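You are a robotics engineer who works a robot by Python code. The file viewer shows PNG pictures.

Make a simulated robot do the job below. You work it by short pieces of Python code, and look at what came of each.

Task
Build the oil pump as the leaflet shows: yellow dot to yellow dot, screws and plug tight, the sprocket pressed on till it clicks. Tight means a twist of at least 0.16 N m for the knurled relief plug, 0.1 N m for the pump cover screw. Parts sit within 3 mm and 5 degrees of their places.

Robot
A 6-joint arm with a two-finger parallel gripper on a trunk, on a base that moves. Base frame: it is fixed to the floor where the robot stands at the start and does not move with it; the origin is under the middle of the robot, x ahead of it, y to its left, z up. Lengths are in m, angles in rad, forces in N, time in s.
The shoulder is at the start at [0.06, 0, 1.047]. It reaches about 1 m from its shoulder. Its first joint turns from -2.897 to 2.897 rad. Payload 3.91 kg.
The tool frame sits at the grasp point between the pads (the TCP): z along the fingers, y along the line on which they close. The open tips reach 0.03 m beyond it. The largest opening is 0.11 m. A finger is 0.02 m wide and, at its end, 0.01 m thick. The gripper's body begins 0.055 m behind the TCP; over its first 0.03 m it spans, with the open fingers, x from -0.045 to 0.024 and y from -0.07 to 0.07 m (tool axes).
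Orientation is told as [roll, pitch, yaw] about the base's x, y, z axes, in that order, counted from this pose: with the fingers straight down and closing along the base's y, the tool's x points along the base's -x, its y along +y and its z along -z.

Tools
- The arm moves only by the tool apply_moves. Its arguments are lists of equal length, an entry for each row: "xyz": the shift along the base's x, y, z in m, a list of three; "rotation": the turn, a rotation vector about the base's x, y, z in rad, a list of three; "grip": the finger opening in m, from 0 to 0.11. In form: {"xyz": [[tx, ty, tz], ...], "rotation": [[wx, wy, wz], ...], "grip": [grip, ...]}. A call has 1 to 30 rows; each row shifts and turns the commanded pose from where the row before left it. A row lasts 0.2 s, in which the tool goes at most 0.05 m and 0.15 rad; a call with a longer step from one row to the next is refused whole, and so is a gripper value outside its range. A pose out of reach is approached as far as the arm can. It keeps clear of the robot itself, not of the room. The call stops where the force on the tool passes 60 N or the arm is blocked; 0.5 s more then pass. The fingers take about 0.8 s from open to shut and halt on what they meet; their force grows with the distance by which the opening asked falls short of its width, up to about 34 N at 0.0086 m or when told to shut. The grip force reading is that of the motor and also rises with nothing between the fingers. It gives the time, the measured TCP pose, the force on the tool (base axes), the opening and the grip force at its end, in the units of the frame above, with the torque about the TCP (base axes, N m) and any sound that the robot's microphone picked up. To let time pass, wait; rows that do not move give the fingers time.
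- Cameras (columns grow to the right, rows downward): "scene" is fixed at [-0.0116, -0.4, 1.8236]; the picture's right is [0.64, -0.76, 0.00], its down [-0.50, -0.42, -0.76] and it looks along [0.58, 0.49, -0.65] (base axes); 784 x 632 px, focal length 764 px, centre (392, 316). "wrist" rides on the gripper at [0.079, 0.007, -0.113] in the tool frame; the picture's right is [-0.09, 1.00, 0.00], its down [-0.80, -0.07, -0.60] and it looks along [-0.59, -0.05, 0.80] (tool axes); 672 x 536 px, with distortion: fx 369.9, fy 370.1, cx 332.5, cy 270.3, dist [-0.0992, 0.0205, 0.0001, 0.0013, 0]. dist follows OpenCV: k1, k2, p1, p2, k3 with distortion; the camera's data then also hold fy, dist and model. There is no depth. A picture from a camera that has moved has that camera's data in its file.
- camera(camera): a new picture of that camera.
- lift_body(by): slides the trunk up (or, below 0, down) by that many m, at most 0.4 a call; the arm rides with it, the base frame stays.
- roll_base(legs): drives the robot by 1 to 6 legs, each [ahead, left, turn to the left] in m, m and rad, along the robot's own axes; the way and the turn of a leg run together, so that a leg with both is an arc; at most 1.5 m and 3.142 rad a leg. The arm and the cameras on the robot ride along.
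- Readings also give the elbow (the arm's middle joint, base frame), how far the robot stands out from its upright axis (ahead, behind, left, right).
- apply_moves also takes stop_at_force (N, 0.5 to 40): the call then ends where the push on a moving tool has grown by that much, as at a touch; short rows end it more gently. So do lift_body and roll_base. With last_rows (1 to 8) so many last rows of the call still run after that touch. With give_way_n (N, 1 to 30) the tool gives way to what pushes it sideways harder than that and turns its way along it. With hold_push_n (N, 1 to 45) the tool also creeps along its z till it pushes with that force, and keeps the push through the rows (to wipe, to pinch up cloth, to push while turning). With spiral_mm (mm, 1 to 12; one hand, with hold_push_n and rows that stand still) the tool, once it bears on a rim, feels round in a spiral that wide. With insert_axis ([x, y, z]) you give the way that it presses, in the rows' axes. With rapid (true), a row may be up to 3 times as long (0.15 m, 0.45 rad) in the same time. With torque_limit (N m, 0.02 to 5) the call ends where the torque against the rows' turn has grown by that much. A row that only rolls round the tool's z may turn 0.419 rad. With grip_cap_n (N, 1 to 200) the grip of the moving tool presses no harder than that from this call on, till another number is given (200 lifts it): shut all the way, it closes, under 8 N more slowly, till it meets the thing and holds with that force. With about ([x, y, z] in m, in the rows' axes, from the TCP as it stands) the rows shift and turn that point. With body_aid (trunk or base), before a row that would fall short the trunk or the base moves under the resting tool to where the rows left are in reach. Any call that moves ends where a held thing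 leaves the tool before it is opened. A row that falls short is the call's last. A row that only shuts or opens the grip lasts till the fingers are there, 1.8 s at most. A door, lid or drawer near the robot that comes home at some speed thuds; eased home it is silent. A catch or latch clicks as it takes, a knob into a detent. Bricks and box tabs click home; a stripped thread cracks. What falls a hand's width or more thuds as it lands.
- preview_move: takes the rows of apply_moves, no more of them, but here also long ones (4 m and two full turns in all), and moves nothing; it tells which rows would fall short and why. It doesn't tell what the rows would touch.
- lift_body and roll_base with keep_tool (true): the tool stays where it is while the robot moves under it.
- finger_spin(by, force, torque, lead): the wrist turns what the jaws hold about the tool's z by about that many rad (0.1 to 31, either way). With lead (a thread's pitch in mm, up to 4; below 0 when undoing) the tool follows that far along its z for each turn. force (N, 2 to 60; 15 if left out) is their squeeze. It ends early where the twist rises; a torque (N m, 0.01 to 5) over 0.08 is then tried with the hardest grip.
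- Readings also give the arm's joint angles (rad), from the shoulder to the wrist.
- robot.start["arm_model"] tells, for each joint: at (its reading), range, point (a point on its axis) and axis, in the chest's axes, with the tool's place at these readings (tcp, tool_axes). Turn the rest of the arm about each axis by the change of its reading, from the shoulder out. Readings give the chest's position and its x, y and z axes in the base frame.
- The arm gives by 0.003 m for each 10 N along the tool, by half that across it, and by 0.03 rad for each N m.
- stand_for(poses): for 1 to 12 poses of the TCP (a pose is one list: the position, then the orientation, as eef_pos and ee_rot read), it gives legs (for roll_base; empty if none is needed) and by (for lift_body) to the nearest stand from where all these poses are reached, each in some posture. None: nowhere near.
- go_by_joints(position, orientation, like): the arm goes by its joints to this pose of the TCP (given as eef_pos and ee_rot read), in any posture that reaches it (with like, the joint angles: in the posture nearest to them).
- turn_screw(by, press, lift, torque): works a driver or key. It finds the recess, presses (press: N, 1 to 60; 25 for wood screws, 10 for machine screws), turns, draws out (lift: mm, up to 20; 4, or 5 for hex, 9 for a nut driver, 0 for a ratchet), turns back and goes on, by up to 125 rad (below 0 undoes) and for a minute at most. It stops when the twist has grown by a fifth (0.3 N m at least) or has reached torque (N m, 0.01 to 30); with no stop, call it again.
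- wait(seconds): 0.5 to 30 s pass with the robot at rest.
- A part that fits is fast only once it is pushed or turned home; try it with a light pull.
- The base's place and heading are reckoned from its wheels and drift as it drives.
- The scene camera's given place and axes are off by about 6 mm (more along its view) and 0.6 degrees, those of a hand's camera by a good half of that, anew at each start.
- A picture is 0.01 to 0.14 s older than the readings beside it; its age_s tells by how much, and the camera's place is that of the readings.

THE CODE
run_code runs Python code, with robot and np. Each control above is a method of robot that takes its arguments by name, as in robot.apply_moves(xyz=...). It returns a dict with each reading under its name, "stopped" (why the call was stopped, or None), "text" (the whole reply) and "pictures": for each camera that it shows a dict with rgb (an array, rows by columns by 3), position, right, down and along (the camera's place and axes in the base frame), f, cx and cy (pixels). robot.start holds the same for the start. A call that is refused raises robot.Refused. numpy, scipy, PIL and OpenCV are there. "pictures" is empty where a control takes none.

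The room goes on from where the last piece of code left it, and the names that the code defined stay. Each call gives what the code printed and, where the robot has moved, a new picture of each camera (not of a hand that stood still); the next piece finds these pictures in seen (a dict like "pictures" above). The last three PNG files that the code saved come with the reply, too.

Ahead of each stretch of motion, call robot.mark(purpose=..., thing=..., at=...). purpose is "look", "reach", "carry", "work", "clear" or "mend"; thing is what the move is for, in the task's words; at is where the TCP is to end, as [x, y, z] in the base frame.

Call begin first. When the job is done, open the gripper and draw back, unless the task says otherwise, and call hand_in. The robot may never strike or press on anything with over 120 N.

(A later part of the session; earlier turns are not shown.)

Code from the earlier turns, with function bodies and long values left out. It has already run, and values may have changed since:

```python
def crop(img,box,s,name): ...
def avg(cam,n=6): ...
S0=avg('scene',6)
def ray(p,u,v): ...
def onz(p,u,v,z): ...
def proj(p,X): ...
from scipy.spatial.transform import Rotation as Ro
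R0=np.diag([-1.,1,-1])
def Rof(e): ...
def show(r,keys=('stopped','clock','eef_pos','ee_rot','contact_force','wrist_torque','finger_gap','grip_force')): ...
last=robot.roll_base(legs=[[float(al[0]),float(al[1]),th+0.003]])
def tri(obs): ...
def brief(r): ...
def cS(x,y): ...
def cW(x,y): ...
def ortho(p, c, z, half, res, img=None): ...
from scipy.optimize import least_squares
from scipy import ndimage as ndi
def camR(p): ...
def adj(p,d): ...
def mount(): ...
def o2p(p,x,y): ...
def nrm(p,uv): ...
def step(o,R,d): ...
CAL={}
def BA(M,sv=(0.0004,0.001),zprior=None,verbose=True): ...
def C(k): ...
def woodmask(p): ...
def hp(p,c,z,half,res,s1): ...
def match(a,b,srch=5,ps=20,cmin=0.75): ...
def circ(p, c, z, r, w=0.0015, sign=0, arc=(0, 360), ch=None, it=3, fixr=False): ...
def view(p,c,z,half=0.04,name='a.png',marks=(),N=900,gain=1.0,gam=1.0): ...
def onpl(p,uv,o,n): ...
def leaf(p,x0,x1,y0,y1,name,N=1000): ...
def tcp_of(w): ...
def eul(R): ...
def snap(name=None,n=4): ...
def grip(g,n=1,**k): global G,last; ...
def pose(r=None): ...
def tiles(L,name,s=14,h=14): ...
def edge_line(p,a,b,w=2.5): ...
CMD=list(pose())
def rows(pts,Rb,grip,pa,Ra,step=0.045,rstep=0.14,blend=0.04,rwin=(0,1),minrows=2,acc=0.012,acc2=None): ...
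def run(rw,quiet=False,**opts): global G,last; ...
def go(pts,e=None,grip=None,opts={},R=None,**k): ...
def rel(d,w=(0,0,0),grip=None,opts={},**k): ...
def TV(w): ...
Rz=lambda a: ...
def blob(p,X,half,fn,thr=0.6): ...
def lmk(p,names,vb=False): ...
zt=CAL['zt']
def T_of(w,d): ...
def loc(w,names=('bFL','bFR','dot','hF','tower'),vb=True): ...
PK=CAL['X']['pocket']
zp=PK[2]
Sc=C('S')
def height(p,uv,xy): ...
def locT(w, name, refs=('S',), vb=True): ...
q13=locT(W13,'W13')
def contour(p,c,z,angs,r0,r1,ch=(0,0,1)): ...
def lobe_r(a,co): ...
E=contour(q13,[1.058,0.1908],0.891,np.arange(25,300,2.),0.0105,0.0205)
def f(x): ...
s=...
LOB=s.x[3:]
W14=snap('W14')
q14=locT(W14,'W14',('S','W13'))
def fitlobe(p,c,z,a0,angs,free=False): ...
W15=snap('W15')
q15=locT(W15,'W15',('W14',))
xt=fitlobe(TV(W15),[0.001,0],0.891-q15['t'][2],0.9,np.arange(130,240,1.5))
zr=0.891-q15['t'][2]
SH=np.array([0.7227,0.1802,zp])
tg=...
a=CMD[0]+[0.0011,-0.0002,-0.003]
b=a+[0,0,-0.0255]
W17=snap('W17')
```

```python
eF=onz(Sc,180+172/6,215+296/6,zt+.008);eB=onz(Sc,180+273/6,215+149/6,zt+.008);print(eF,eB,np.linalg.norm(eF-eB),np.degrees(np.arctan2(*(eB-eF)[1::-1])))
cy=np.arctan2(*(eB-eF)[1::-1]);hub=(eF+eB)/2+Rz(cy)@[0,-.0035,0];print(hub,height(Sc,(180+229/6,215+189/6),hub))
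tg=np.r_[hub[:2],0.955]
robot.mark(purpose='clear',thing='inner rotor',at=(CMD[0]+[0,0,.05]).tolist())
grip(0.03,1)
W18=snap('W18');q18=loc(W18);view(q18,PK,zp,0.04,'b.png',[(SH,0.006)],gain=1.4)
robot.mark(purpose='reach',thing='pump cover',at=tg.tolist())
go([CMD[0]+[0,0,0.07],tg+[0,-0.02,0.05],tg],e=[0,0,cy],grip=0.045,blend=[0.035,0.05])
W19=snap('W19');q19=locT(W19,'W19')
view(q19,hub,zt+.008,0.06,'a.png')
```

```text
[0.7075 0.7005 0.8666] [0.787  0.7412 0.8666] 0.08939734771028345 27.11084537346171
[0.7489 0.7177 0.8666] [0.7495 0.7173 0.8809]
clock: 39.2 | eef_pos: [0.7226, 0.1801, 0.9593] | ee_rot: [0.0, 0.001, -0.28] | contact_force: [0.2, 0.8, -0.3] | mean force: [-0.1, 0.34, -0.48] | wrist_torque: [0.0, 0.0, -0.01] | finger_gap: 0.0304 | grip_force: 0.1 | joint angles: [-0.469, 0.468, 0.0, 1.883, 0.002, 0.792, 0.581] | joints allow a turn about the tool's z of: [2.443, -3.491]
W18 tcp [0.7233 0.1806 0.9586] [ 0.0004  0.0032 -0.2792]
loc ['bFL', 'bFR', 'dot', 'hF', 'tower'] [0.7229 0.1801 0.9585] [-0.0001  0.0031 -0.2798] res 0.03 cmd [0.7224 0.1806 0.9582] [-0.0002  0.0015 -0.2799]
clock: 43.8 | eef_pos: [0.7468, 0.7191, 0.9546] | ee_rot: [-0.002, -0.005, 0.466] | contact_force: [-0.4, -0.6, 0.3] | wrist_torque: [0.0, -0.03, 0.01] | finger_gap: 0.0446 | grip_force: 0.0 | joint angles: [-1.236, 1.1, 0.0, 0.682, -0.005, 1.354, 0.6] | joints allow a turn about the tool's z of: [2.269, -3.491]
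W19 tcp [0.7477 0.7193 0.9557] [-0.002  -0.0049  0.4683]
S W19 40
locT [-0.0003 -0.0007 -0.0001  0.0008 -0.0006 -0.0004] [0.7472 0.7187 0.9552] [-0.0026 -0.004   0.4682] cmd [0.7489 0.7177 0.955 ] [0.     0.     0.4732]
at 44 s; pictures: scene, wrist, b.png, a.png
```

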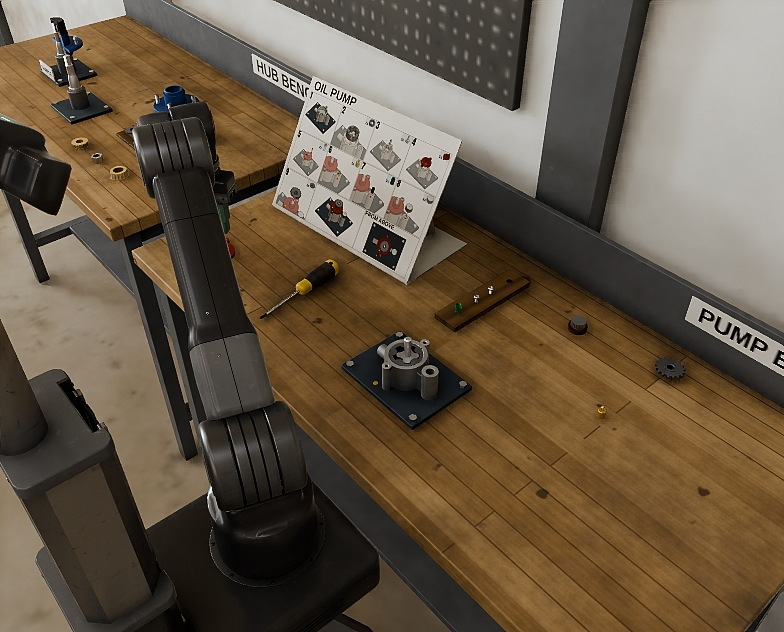

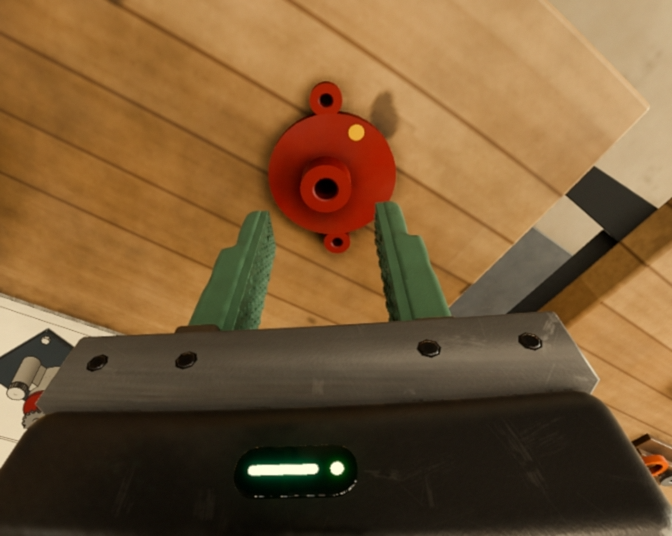

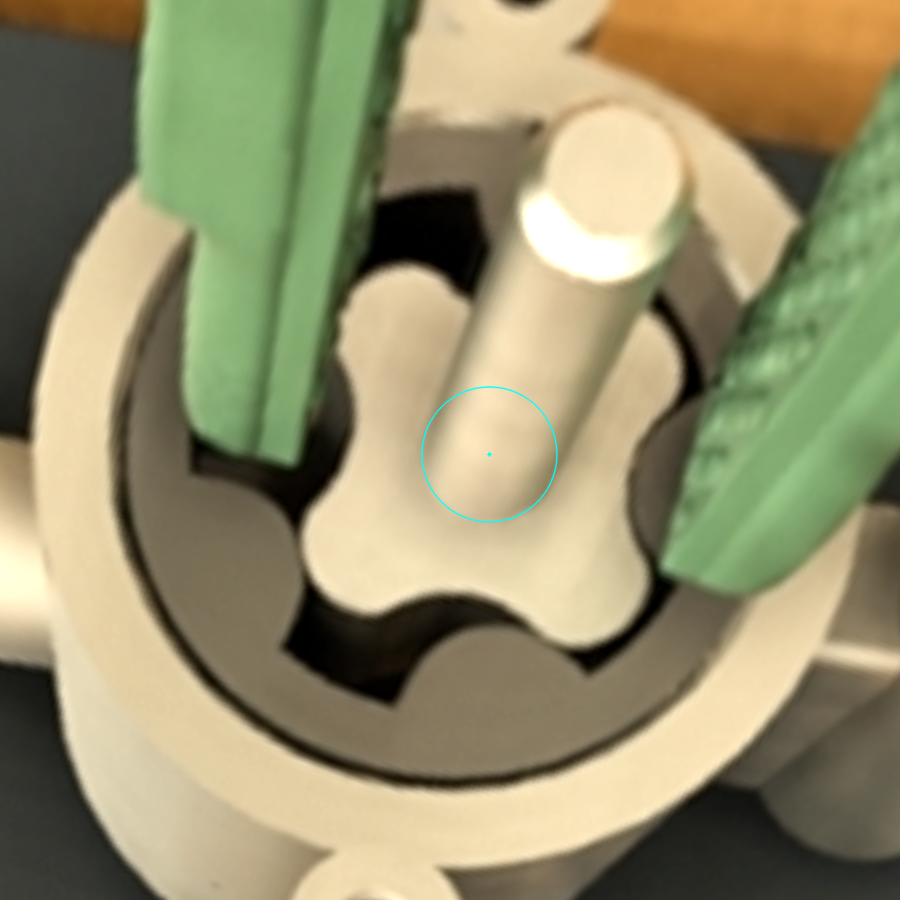

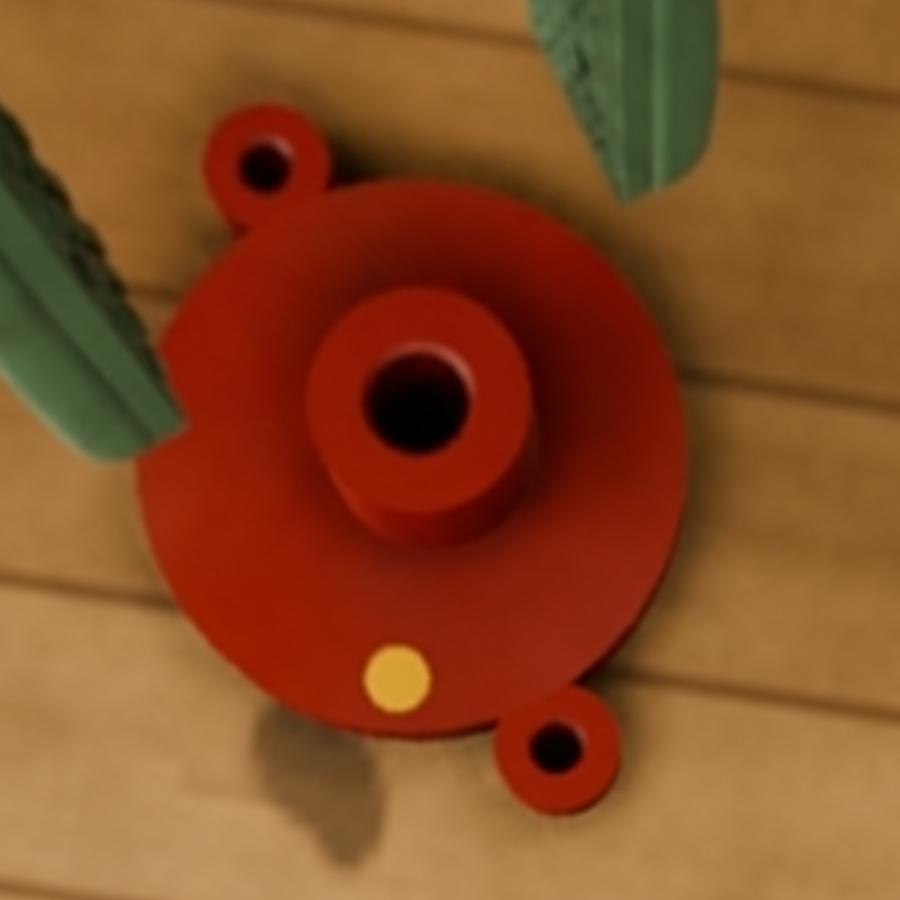

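```python
def vpx(c,half,x,y,z,N=900): return np.array([c[0]+half-y*2*half/N,c[1]+half-x*2*half/N,z])
RED=[0.3,-1,0]
def cover_fit(p,F,B,H,z,zh,arcs=None):
    yw=np.degrees(np.arctan2(*(np.array(B)-F)[1::-1]))
    f=circ(p,F,z,0.0083,0.0015,sign=-1,ch=RED,arc=[(yw+60,yw+130),(yw+230,yw+300)]+[(yw+130,yw+230)])
    b=circ(p,B,z,0.0083,0.0015,sign=-1,ch=RED,arc=(yw-100,yw+100))
    h=circ(p,H,zh,0.014,0.0015,sign=-1,ch=[1,0,0])
    print('F',f,'B',b,'H',h,'span',np.linalg.norm(f[0]-b[0]),'yaw',np.degrees(np.arctan2(*(b[0]-f[0])[1::-1])));return f[0],b[0],h[0]
def rez(p,X,z): return onz(p,*proj(p,X)[0],z)
z=zt+.008
F,B,H=cover_fit(q19,vpx(hub,.06,558,747,z),vpx(hub,.06,267,166,z),rez(q19,vpx(hub,.06,419,399,z),zt+.022),z,zt+.022)
print(circ(q19,(F+B)/2,z,0.037,0.0015,sign=-1,ch=RED,arc=[(-100,10),(95,190)]))
print(tri([(q19,*proj(q19,H)[0]),(Sc,180+229/6,215+189/6)]),tri([(q19,*proj(q19,vpx(hub,.06,397.5,678.5,z))[0]),(Sc,180+150/6,215+253/6)]))
cy=np.arctan2(*(B-F)[1::-1]);hub=(F+B)/2+Rz(cy)@[0,-.0035,0];print(hub)
tg=np.r_[hub[:2]+[0.001,-0.0005],zt+.008+.002+.03]
robot.mark(purpose='reach',thing='pump cover',at=tg.tolist())
go([tg],e=[0,0,cy],acc=0.008,acc2=0.005)
W20=snap('W20');q20=locT(W20,'W20',('S','W19'))
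view(q20,hub,z,0.06,'a.png',[(F,.0083),(B,.0083),((F+B)/2,.037),(rez(q20,H,z),.014)])
```

```text
F (array([0.7085, 0.7031, 0.8666]), 0.0084, 0.0001) B (array([0.7867, 0.7423, 0.8666]), 0.00831, 5e-05) H (array([0.7496, 0.7197, 0.8806]), 0.01396, 5e-05) span 0.08750724270461169 yaw 26.61138309332126
(array([0.7475, 0.7227, 0.8666]), 0.03679, 0.00013)
(array([0.7508, 0.7199, 0.8787]), [array([-0.5,  0.6]), array([-0.2,  0.1])]) (array([0.718 , 0.7247, 0.8675]), [array([ 0.3, -0.3]), array([ 0.1, -0. ])])
[0.7492 0.7196 0.8666]
clock: 45.5 | eef_pos: [0.7498, 0.7183, 0.8998] | ee_rot: [-0.003, -0.003, 0.46] | contact_force: [-0.2, -0.8, -0.1] | wrist_torque: [0.01, 0.02, -0.02] | finger_gap: 0.0446 | grip_force: 0.1 | joint angles: [-1.234, 1.168, 0.0, 0.705, -0.005, 1.265, 0.607] | joints allow a turn about the tool's z of: [2.269, -3.491]
W20 tcp [0.75   0.7189 0.9003] [-0.0029 -0.0048  0.4597]
S W20 18
W19 W20 24
locT [ 0.0009 -0.0005  0.0004  0.0004 -0.0001 -0.    ] [0.7495 0.7196 0.8997] [-0.0029 -0.0044  0.4596] cmd [0.7502 0.7191 0.8986] [0.     0.     0.4645]
at 45 s; pictures: scene, wrist, a.png
```

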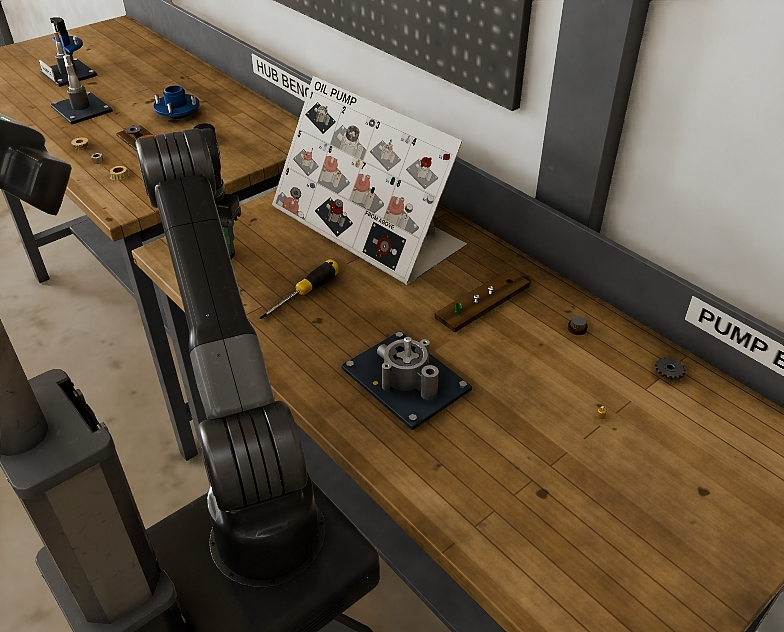

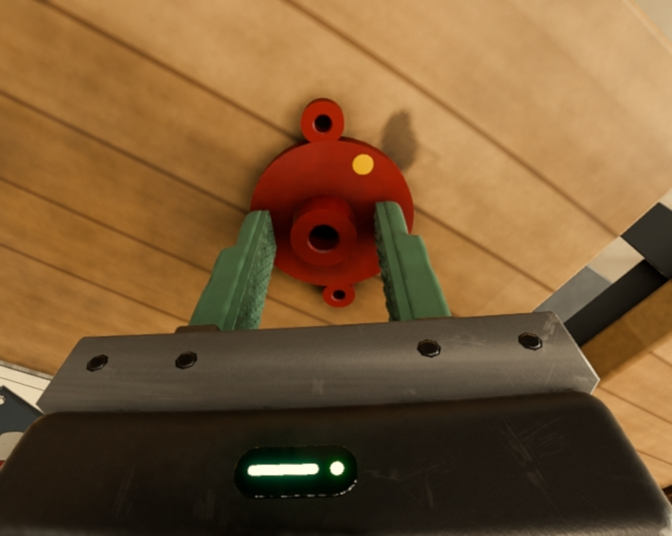

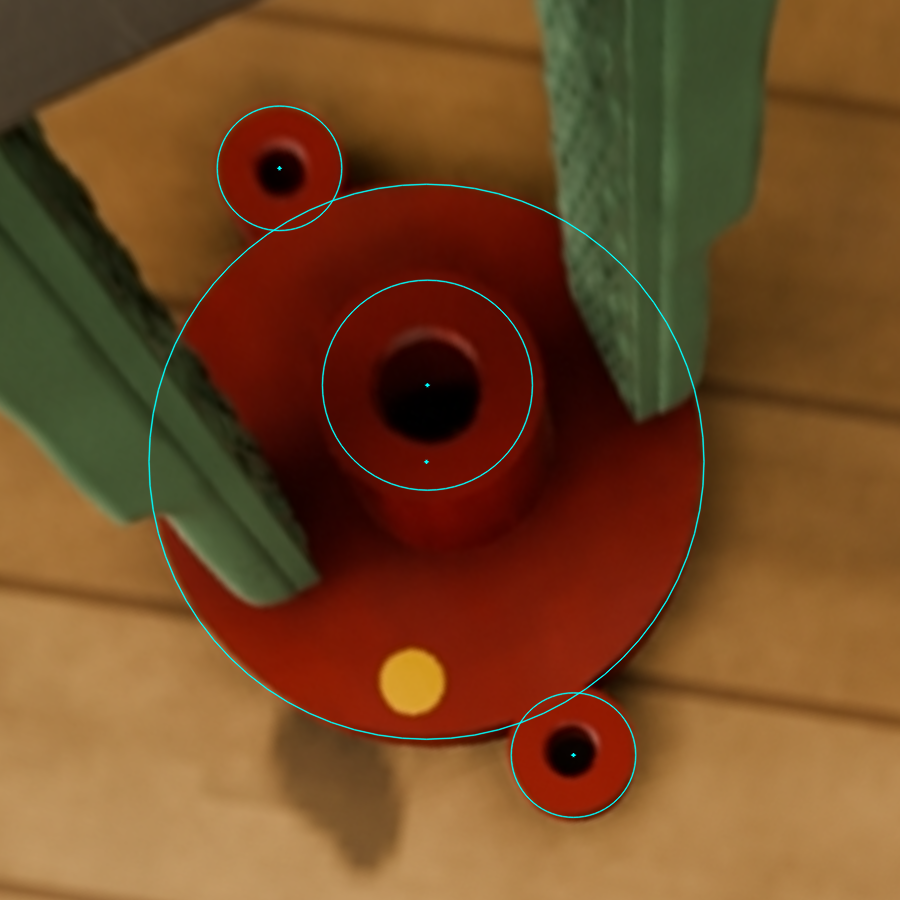

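```python
grip(0.0,2)
W21=snap('W21');q21=locT(W21,'W21',('W20',))
zc=zt+.0085
F1,B1,H1=cover_fit(q21,rez(q21,F,zc),rez(q21,B,zc),H,zc,zt+.0225)
toT=lambda q,X:R0@q['Rt'].T@(X-q['t'])
toW=lambda q,X:q['t']+q['Rt']@R0@X
Ft,Bt,Ht=[toT(q21,X) for X in(F1,B1,H1)];print(Ft,Bt,Ht)
ay=np.arctan2(*(Bt-Ft)[1::-1]);HF,HB=CAL['X']['hF'],CAL['X']['hB'];py=np.arctan2(*(HB-HF)[1::-1]);print(ay,py)
if 0.024<last['finger_gap']<0.03:
    yaw=py-ay
    tg=np.r_[((HF+HB)/2-Rz(yaw)@(Ft+Bt)/2)[:2],0.9592+0.005+0.0411]
    robot.mark(purpose='carry',thing='pump cover',at=tg.tolist())
    go([CMD[0]+[0,0,0.055],[tg[0],tg[1]+0.08,1.017],[tg[0],tg[1],1.017],tg],e=[0,0,yaw],blend=[0.04,0.04,0.02],acc=0.004,step=0.032,rwin=(0.04,0.95))
    W22=snap('W22');crop(W22['rgb'],(180,20,480,320),3.5,'a.png')
    q22=loc(W22,('bFL','bFR','dot','hF','tower','bBL'))
```

```text
clock: 46.4 | eef_pos: [0.7497, 0.7183, 0.8996] | ee_rot: [-0.003, -0.001, 0.46] | contact_force: [-0.2, 0.1, 0.1] | mean force: [0.26, -0.2, -0.13] | wrist_torque: [0.01, 0.02, 0.01] | finger_gap: 0.0271 | grip_force: 33.9 | joint angles: [-1.232, 1.169, 0.0, 0.703, -0.003, 1.267, 0.607] | joints allow a turn about the tool's z of: [2.269, -3.491]
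W21 tcp [0.7504 0.7194 0.8982] [-0.0046 -0.0006  0.4577]
W20 W21 24
locT [ 0.0004 -0.0002 -0.0007 -0.0002  0.0005 -0.0013] [0.7498 0.7196 0.8987] [-0.0049 -0.0008  0.459 ] cmd [0.7502 0.7191 0.8986] [0.     0.     0.4645]
F (array([0.708 , 0.7027, 0.8671]), 0.00832, 0.00011) B (array([0.7862, 0.7416, 0.8671]), 0.00832, 5e-05) H (array([0.7492, 0.7186, 0.8811]), 0.0134, 0.00018) span 0.0873457480031095 yaw 26.452784956600443
[-0.045   0.0035 -0.0315] [ 0.0424  0.0038 -0.0316] [-0.001  -0.0005 -0.0176]
0.0026879839782921675 -0.15240700144605304
clock: 52.5 | eef_pos: [0.7224, 0.1803, 1.0075] | ee_rot: [-0.001, -0.008, -0.159] | contact_force: [-0.4, -0.1, -1.8] | wrist_torque: [0.02, 0.02, -0.02] | finger_gap: 0.0271 | grip_force: 34.2 | joint angles: [-0.471, 0.368, 0.0, 1.838, -0.005, 0.93, 0.466] | joints allow a turn about the tool's z of: [2.443, -3.491]
W22 tcp [0.725  0.1797 1.0067] [-0.0018 -0.0073 -0.1602]
loc ['bFL', 'bFR', 'dot', 'hF', 'tower', 'bBL'] [0.7229 0.1794 1.007 ] [-0.0021 -0.0073 -0.1592] res 0.07 cmd [0.7238 0.1799 1.0053] [ 0.      0.     -0.1551]
at 53 s; pictures: scene, wrist, a.png
```

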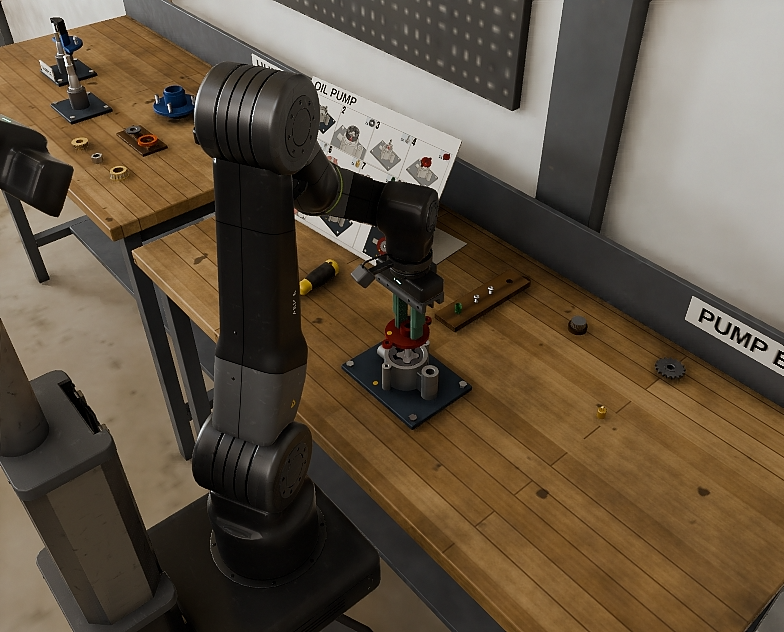

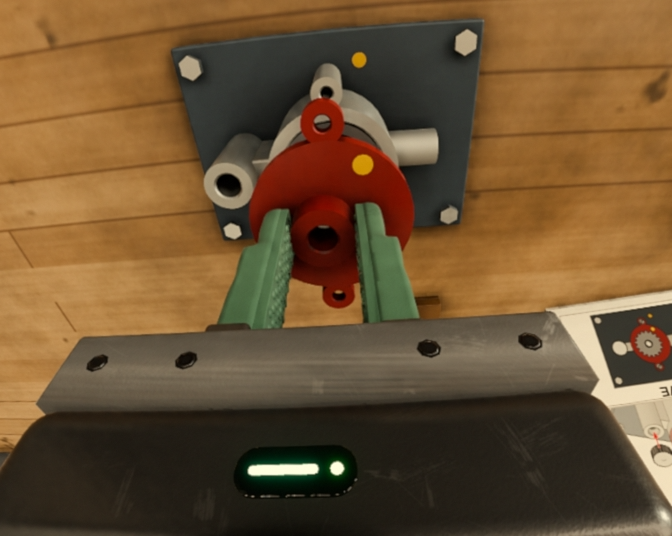

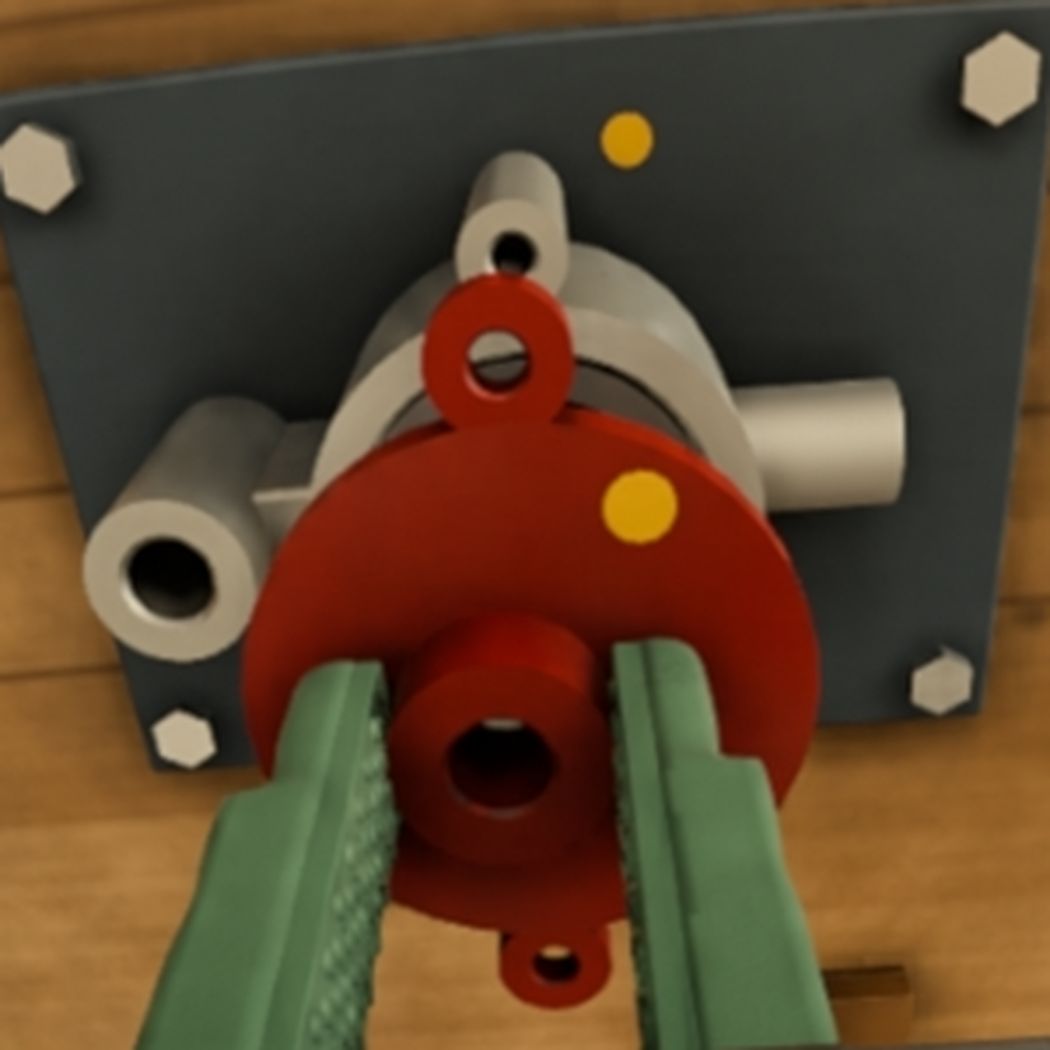

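```python
F2_,B2_,H2_=cover_fit(TV(W22),Ft,Bt,Ht,-0.0315,-0.0176)
Fw,Bw=toW(q22,F2_-[0,0,.008]),toW(q22,B2_-[0,0,.008]);d=(HF+HB)/2-(Fw+Bw)/2;dy=py-np.arctan2(*(Bw-Fw)[1::-1]);print(d,dy)
a=CMD[0]+[d[0],d[1],-0.004];b=CMD[0]+d+[0,0,0.004]
robot.mark(purpose='carry',thing='pump cover',at=b.tolist())
go([a,b],R=Ro.from_rotvec([0,0.004,dy]).as_matrix()@CMD[1],blend=0.002,acc=0.002,step=0.004,rwin=(0,0.12),opts=dict(stop_at_force=5))
W23=snap('W23');q23=loc(W23,('bFL','bFR','dot','tower','bBL'));crop(W23['rgb'],(180,20,480,320),3.5,'a.png')
F2_,B2_,H2_=cover_fit(TV(W23),Ft,Bt,Ht,-0.0315,-0.0176)
Fw,Bw=toW(q23,F2_-[0,0,.008]),toW(q23,B2_-[0,0,.008]);d=(HF+HB)/2-(Fw+Bw)/2;dy=py-np.arctan2(*(Bw-Fw)[1::-1]);print(d,dy,HF-Fw,HB-Bw)
```

```text
F (array([-0.0449,  0.0035, -0.0315]), 0.00838, 0.00012) B (array([ 0.0423,  0.0038, -0.0315]), 0.00826, 3e-05) H (array([-0.0007,  0.    , -0.0176]), 0.01388, 9e-05) span 0.08714677780145415 yaw 0.17912002608802866
[ 0.0006  0.0006 -0.047 ] 0.0036317866417600875
clock: 55.3 | eef_pos: [0.7234, 0.18, 0.9638] | ee_rot: [0.004, 0.002, -0.16] | contact_force: [-1.8, -0.4, -0.9] | wrist_torque: [0.01, 0.01, 0.04] | finger_gap: 0.0271 | grip_force: 33.6 | joint angles: [-0.468, 0.457, 0.0, 1.874, 0.005, 0.81, 0.454] | joints allow a turn about the tool's z of: [2.443, -3.491]
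W23 tcp [0.7246 0.179  0.9643] [ 0.0024  0.0024 -0.1576]
loc ['bFL', 'bFR', 'dot', 'tower', 'bBL'] [0.724  0.1798 0.9645] [ 0.0032  0.0023 -0.1585] res 0.08 cmd [0.7243 0.1805 0.9623] [-0.0006  0.004  -0.1515]
F (array([-0.045 ,  0.0035, -0.0315]), 0.00831, 0.00011) B (array([ 0.0423,  0.0038, -0.0315]), 0.00824, 3e-05) H (array([-0.0015, -0.0005, -0.0176]), 0.01535, 0.00026) span 0.08731532733800078 yaw 0.179230441482382
[-0.0002 -0.0001 -0.0045] 0.00294309623902278 [-0.0001 -0.0002 -0.0046] [-0.0002  0.0001 -0.0043]
at 55 s; pictures: scene, wrist, a.png
```

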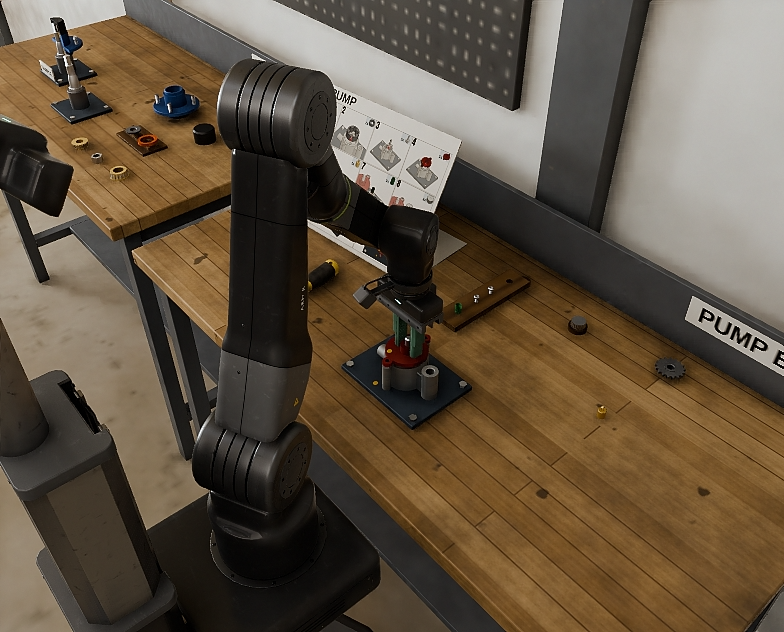

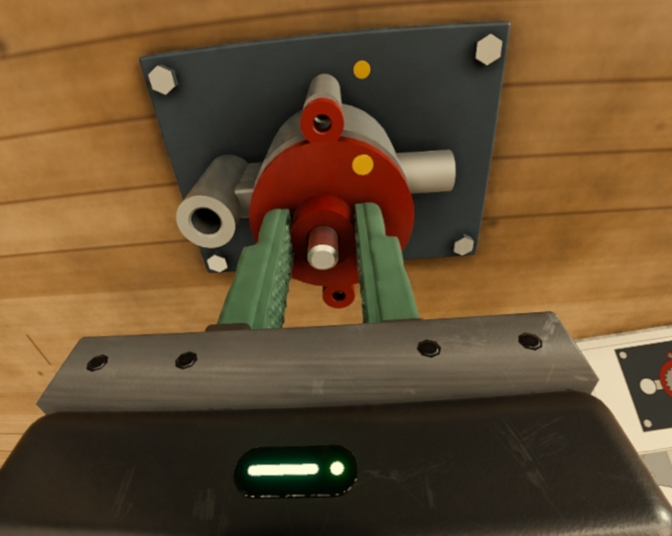

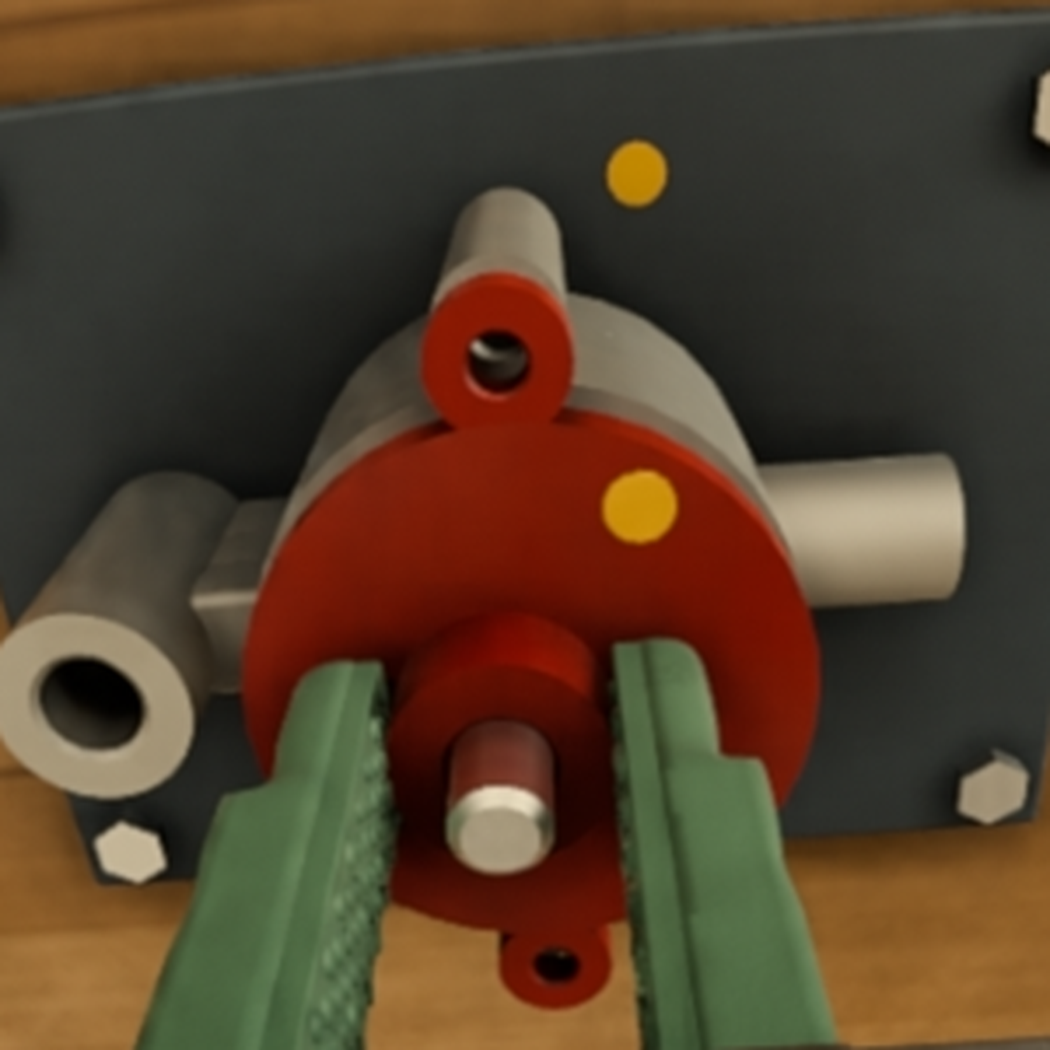

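```python
robot.mark(purpose='carry',thing='pump cover',at=(CMD[0]+[0,0,-.005]).tolist())
rel([-0.0002,0,-0.007],w=[0,0,0.003],acc=0.002,step=0.0015,opts=dict(stop_at_force=6))
W24=snap('W24');q24=loc(W24,('bFL','bFR','dot','tower','bBL'));crop(W24['rgb'],(180,20,480,320),3.5,'a.png')
F2_,B2_,H2_=cover_fit(TV(W24),Ft,Bt,Ht,-0.0315,-0.0176)
Fw,Bw=toW(q24,F2_-[0,0,.008]),toW(q24,B2_-[0,0,.008]);print(HF-Fw,HB-Bw)
crop(S0['rgb'],(445,275,505,325),18,'b.png')
```

```text
clock: 56.9 | eef_pos: [0.7237, 0.18, 0.9624] | ee_rot: [-0.002, 0.004, -0.157] | contact_force: [-1.1, -1.0, -0.2] | wrist_torque: [-0.01, 0.08, -0.02] | finger_gap: 0.0271 | grip_force: 33.5 | joint angles: [-0.471, 0.464, 0.0, 1.878, 0.0, 0.801, 0.461] | joints allow a turn about the tool's z of: [2.443, -3.491] | stopped in row 5: the force on the tool changed by as much as was asked; the commanded pose now lies on the row's line, as far along as the tool got
W24 tcp [0.7245 0.1802 0.9617] [ 0.0001  0.0028 -0.1559]
loc ['bFL', 'bFR', 'dot', 'tower', 'bBL'] [0.7237 0.1804 0.9611] [ 0.0001  0.003  -0.1575] res 0.08 cmd [0.7241 0.1801 0.962 ] [-0.0009  0.0034 -0.1565]
F (array([-0.045 ,  0.0035, -0.0315]), 0.0083, 0.00013) B (array([ 0.0423,  0.0038, -0.0315]), 0.00827, 3e-05) H (array([-0.0028, -0.001 , -0.0176]), 0.01414, 0.00027) span 0.08738343091236407 yaw 0.19466555512445535
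[ 0.0004 -0.0006 -0.0012] [ 0.0001 -0.0004 -0.0009]
at 57 s; pictures: scene, wrist, a.png, b.png
```

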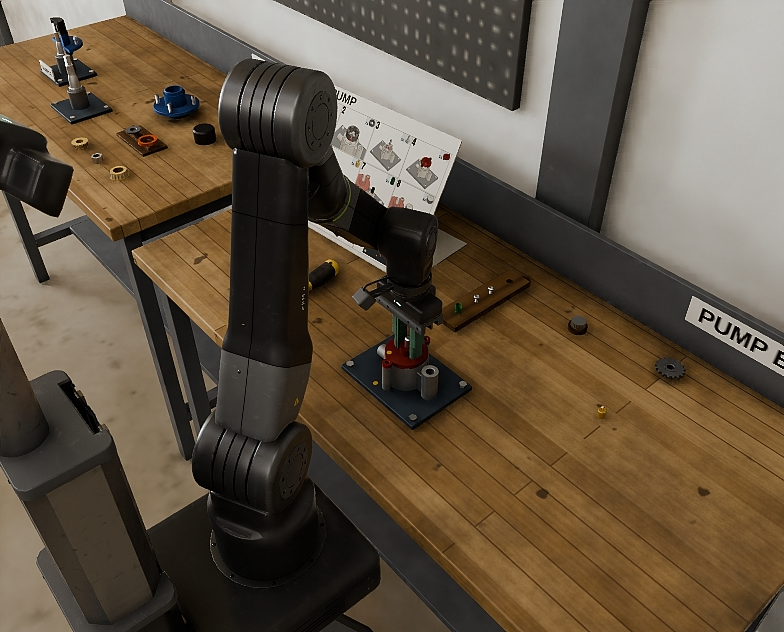

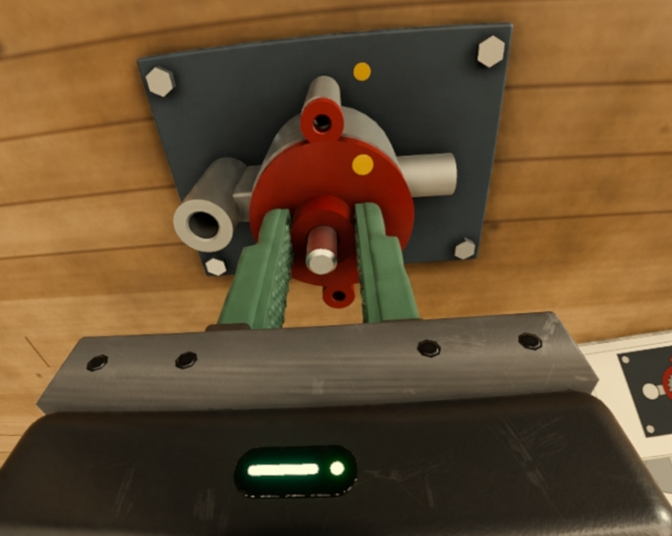

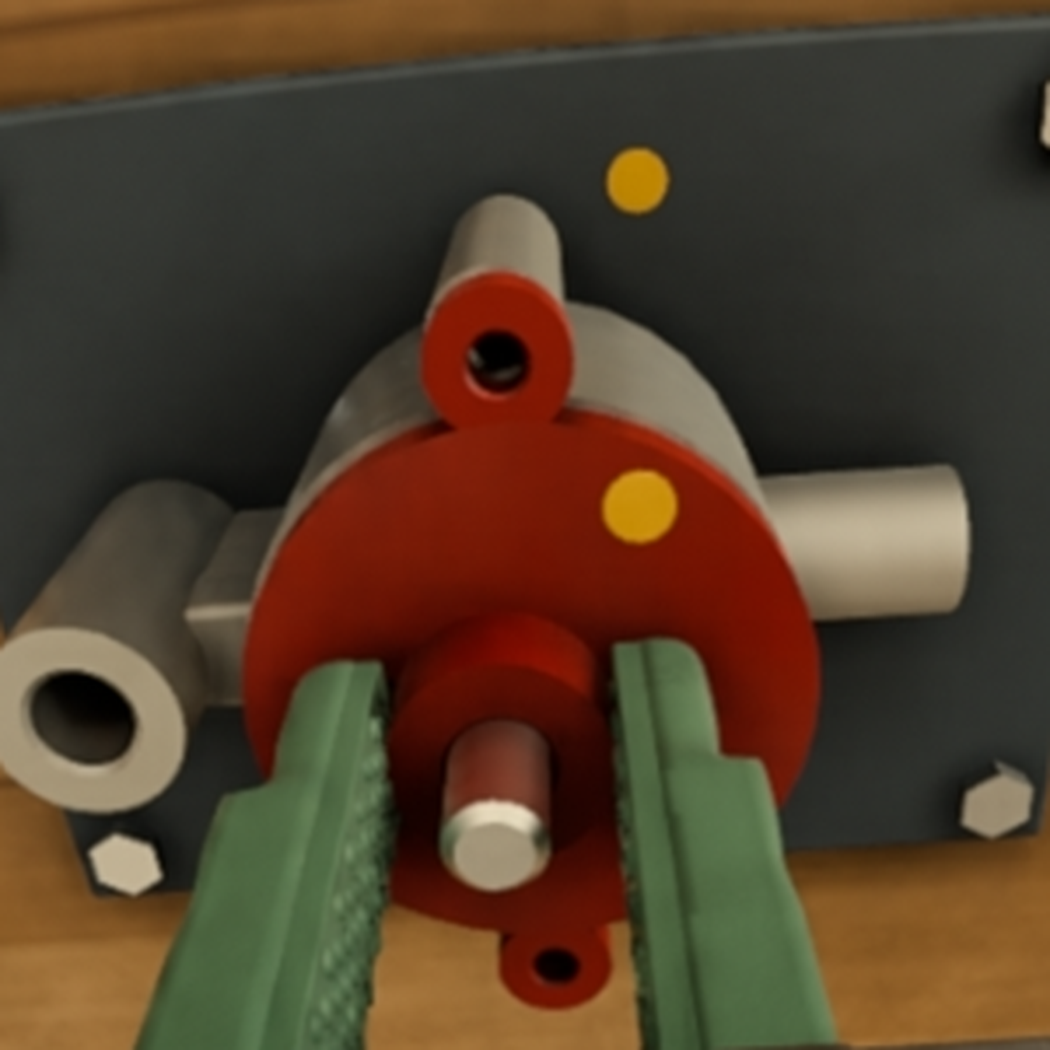

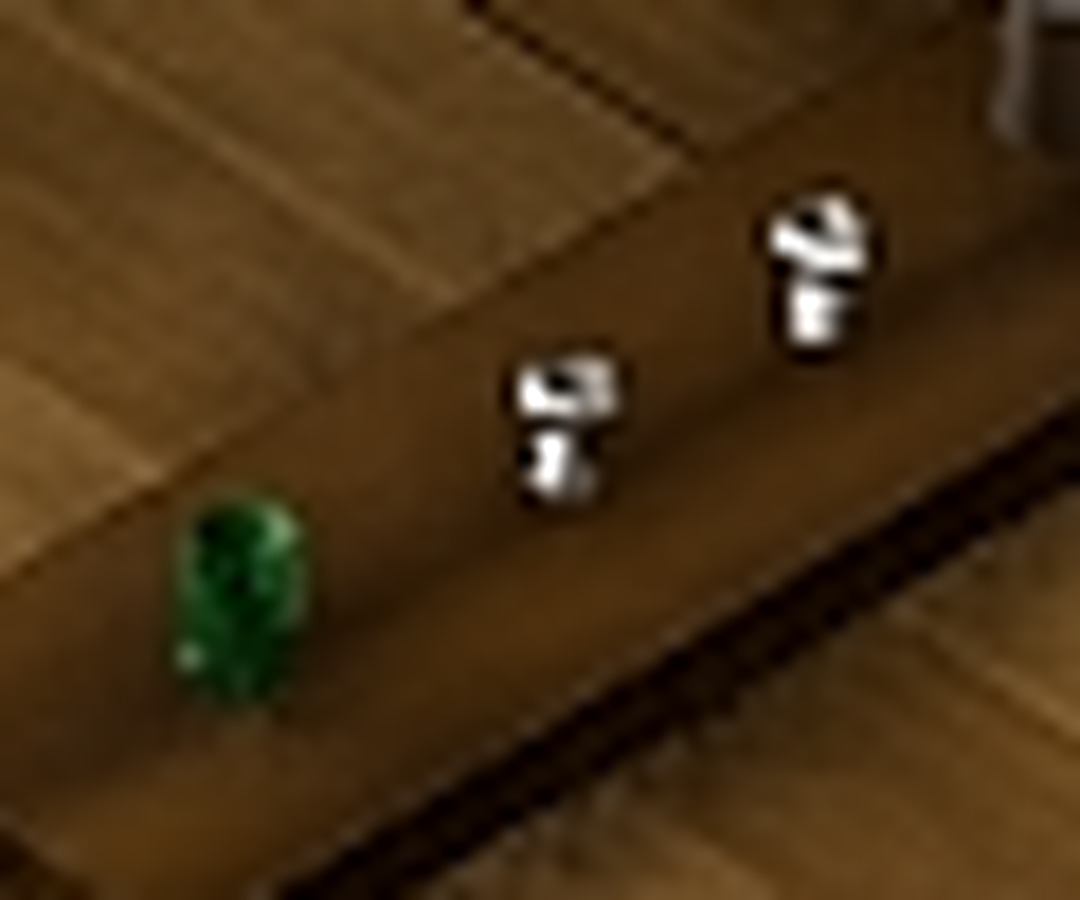

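```python
rel([0.0,-0.0005,-0.0003],acc=0.002,minrows=1)
W25=snap('W25');q25=loc(W25,('bFL','bFR','dot','tower','bBL'));crop(W25['rgb'],(180,20,480,320),3.5,'a.png')
F2_,B2_,H2_=cover_fit(TV(W25),Ft,Bt,Ht,-0.0315,-0.0176)
Fw,Bw=toW(q25,F2_-[0,0,.008]),toW(q25,B2_-[0,0,.008]);print(HF-Fw,HB-Bw)
```

```text
clock: 57.4 | eef_pos: [0.7233, 0.1799, 0.9622] | ee_rot: [0.0, 0.001, -0.158] | contact_force: [-1.5, 0.2, 0.9] | wrist_torque: [-0.02, -0.02, 0.01] | finger_gap: 0.0271 | grip_force: 34.1 | joint angles: [-0.471, 0.464, 0.0, 1.881, 0.0, 0.798, 0.461] | joints allow a turn about the tool's z of: [2.443, -3.491]
W25 tcp [0.7233 0.1814 0.9606] [-0.0003  0.0008 -0.159 ]
loc ['bFL', 'bFR', 'dot', 'tower', 'bBL'] [0.7233 0.1805 0.9609] [-0.0002  0.0003 -0.1582] res 0.06 cmd [0.7241 0.1796 0.9617] [-0.0009  0.0034 -0.1565]
F (array([-0.045 ,  0.0035, -0.0315]), 0.00829, 0.00013) B (array([ 0.0424,  0.0038, -0.0315]), 0.00825, 3e-05) H (array([-0.0031, -0.0011, -0.0176]), 0.01409, 0.00025) span 0.08741937556675095 yaw 0.20082036297028755
[ 0.0006 -0.0006 -0.0008] [ 0.0003 -0.0004 -0.0008]
at 57 s; pictures: scene, wrist, a.png
```

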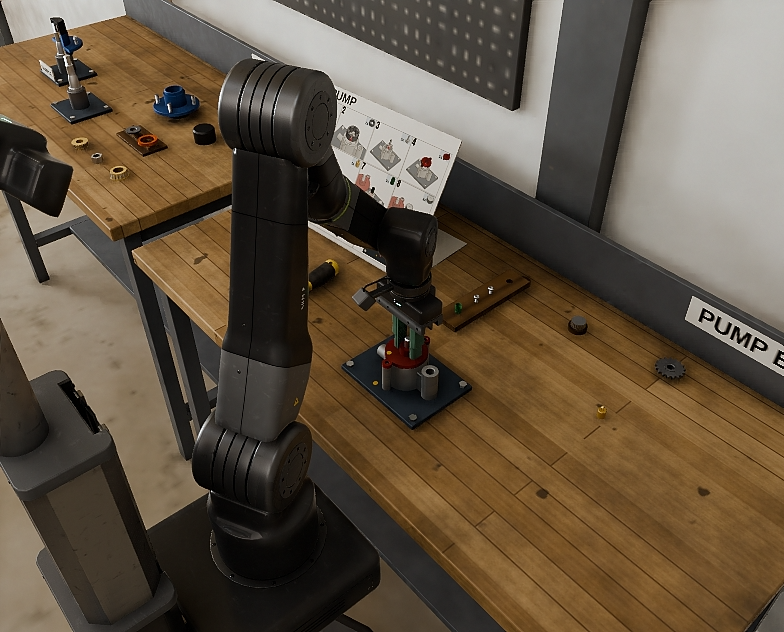

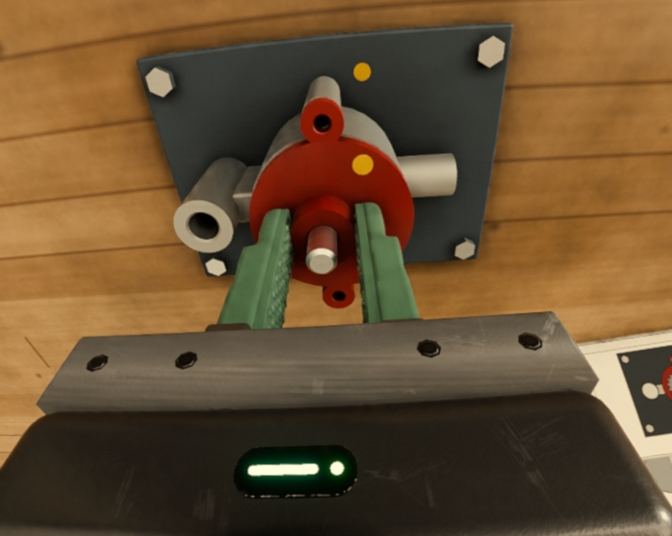

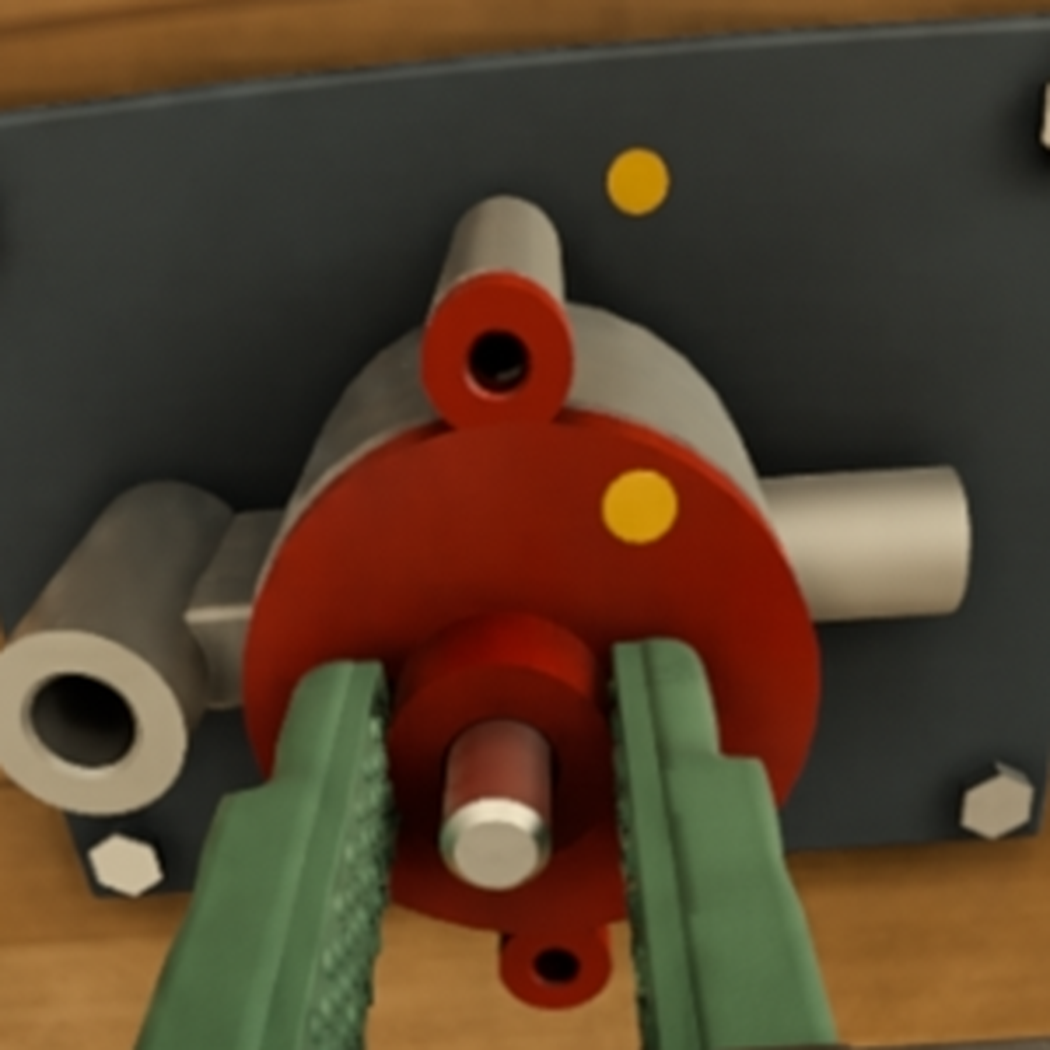

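```python
s2=np.array([1.0033,0.1997,0.8842])
s1=s2+onz(Sc,445+566/18,275+388/18,.8842)-onz(Sc,445+820/18,275+232/18,.8842);print(s1)
robot.mark(purpose='clear',thing='pump cover',at=(CMD[0]+[0,0,.05]).tolist())
grip(0.04,1)
W26=snap('W26');q26=loc(W26,('bFL','bFR','dot','tower','bBL'))
CF,CB,_=cover_fit(q26,HF,HB,SH,zp+.0088,zp+.0228);print(CF-HF,CB-HB)
tg=s1+[0,0,0.05]
robot.mark(purpose='reach',thing='pump cover screw',at=tg.tolist())
go([CMD[0]+[0,0,0.055],tg+[-0.02,0,0.03],tg],e=[0,0,-0.16],grip=lambda f:0.04 if f<0.2 else 0.024,blend=[0.025,0.04],acc2=0.008)
W27=snap('W27');q27=locT(W27,'W27',('S','W13','W14'));crop(W27['rgb'],(220,40,440,320),4,'a.png')
```

```text
[0.9638 0.2052 0.8842]
clock: 58.1 | eef_pos: [0.723, 0.1805, 0.9605] | ee_rot: [0.0, 0.001, -0.158] | contact_force: [0.1, -0.2, 0.5] | mean force: [-0.15, 0.33, 0.38] | wrist_torque: [0.0, 0.04, -0.01] | finger_gap: 0.0404 | grip_force: 0.1 | joint angles: [-0.471, 0.464, 0.0, 1.881, 0.0, 0.796, 0.461] | joints allow a turn about the tool's z of: [2.443, -3.491]
W26 tcp [0.7232 0.181  0.9601] [-0.0009  0.0011 -0.1589]
loc ['bFL', 'bFR', 'dot', 'tower', 'bBL'] [0.7233 0.1801 0.9604] [-0.001   0.0007 -0.158 ] res 0.08 cmd [0.7241 0.1796 0.9617] [-0.0009  0.0034 -0.1565]
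F (array([0.6791, 0.1911, 0.9293]), 0.0083, 0.00015) B (array([0.7653, 0.1774, 0.9293]), 0.00827, 3e-05) H (array([0.7221, 0.1806, 0.9433]), 0.01391, 7e-05) span 0.08734745478287367 yaw -8.995637504836665
[-0.0009  0.0007  0.0088] [-0.0008  0.0003  0.0088]
clock: 61.5 | eef_pos: [0.9638, 0.2052, 0.9322] | ee_rot: [0.0, 0.001, -0.158] | contact_force: [0.5, 0.2, -0.1] | wrist_torque: [0.03, 0.0, 0.01] | finger_gap: 0.0243 | grip_force: 0.1 | joint angles: [-0.393, 0.927, 0.0, 1.11, 0.0, 1.103, 0.382] | joints allow a turn about the tool's z of: [2.618, -3.316]
W27 tcp [0.9646 0.2049 0.932 ] [ 0.0004  0.001  -0.1575]
S W27 38
W13 W27 13
W14 W27 8
locT [ 0.0005 -0.0006 -0.0002  0.0001 -0.0003 -0.0002] [0.9641 0.2055 0.9318] [ 0.0001  0.0011 -0.1575] cmd [0.9638 0.2052 0.9342] [ 0.    0.   -0.16]
at 62 s; pictures: scene, wrist, a.png
```

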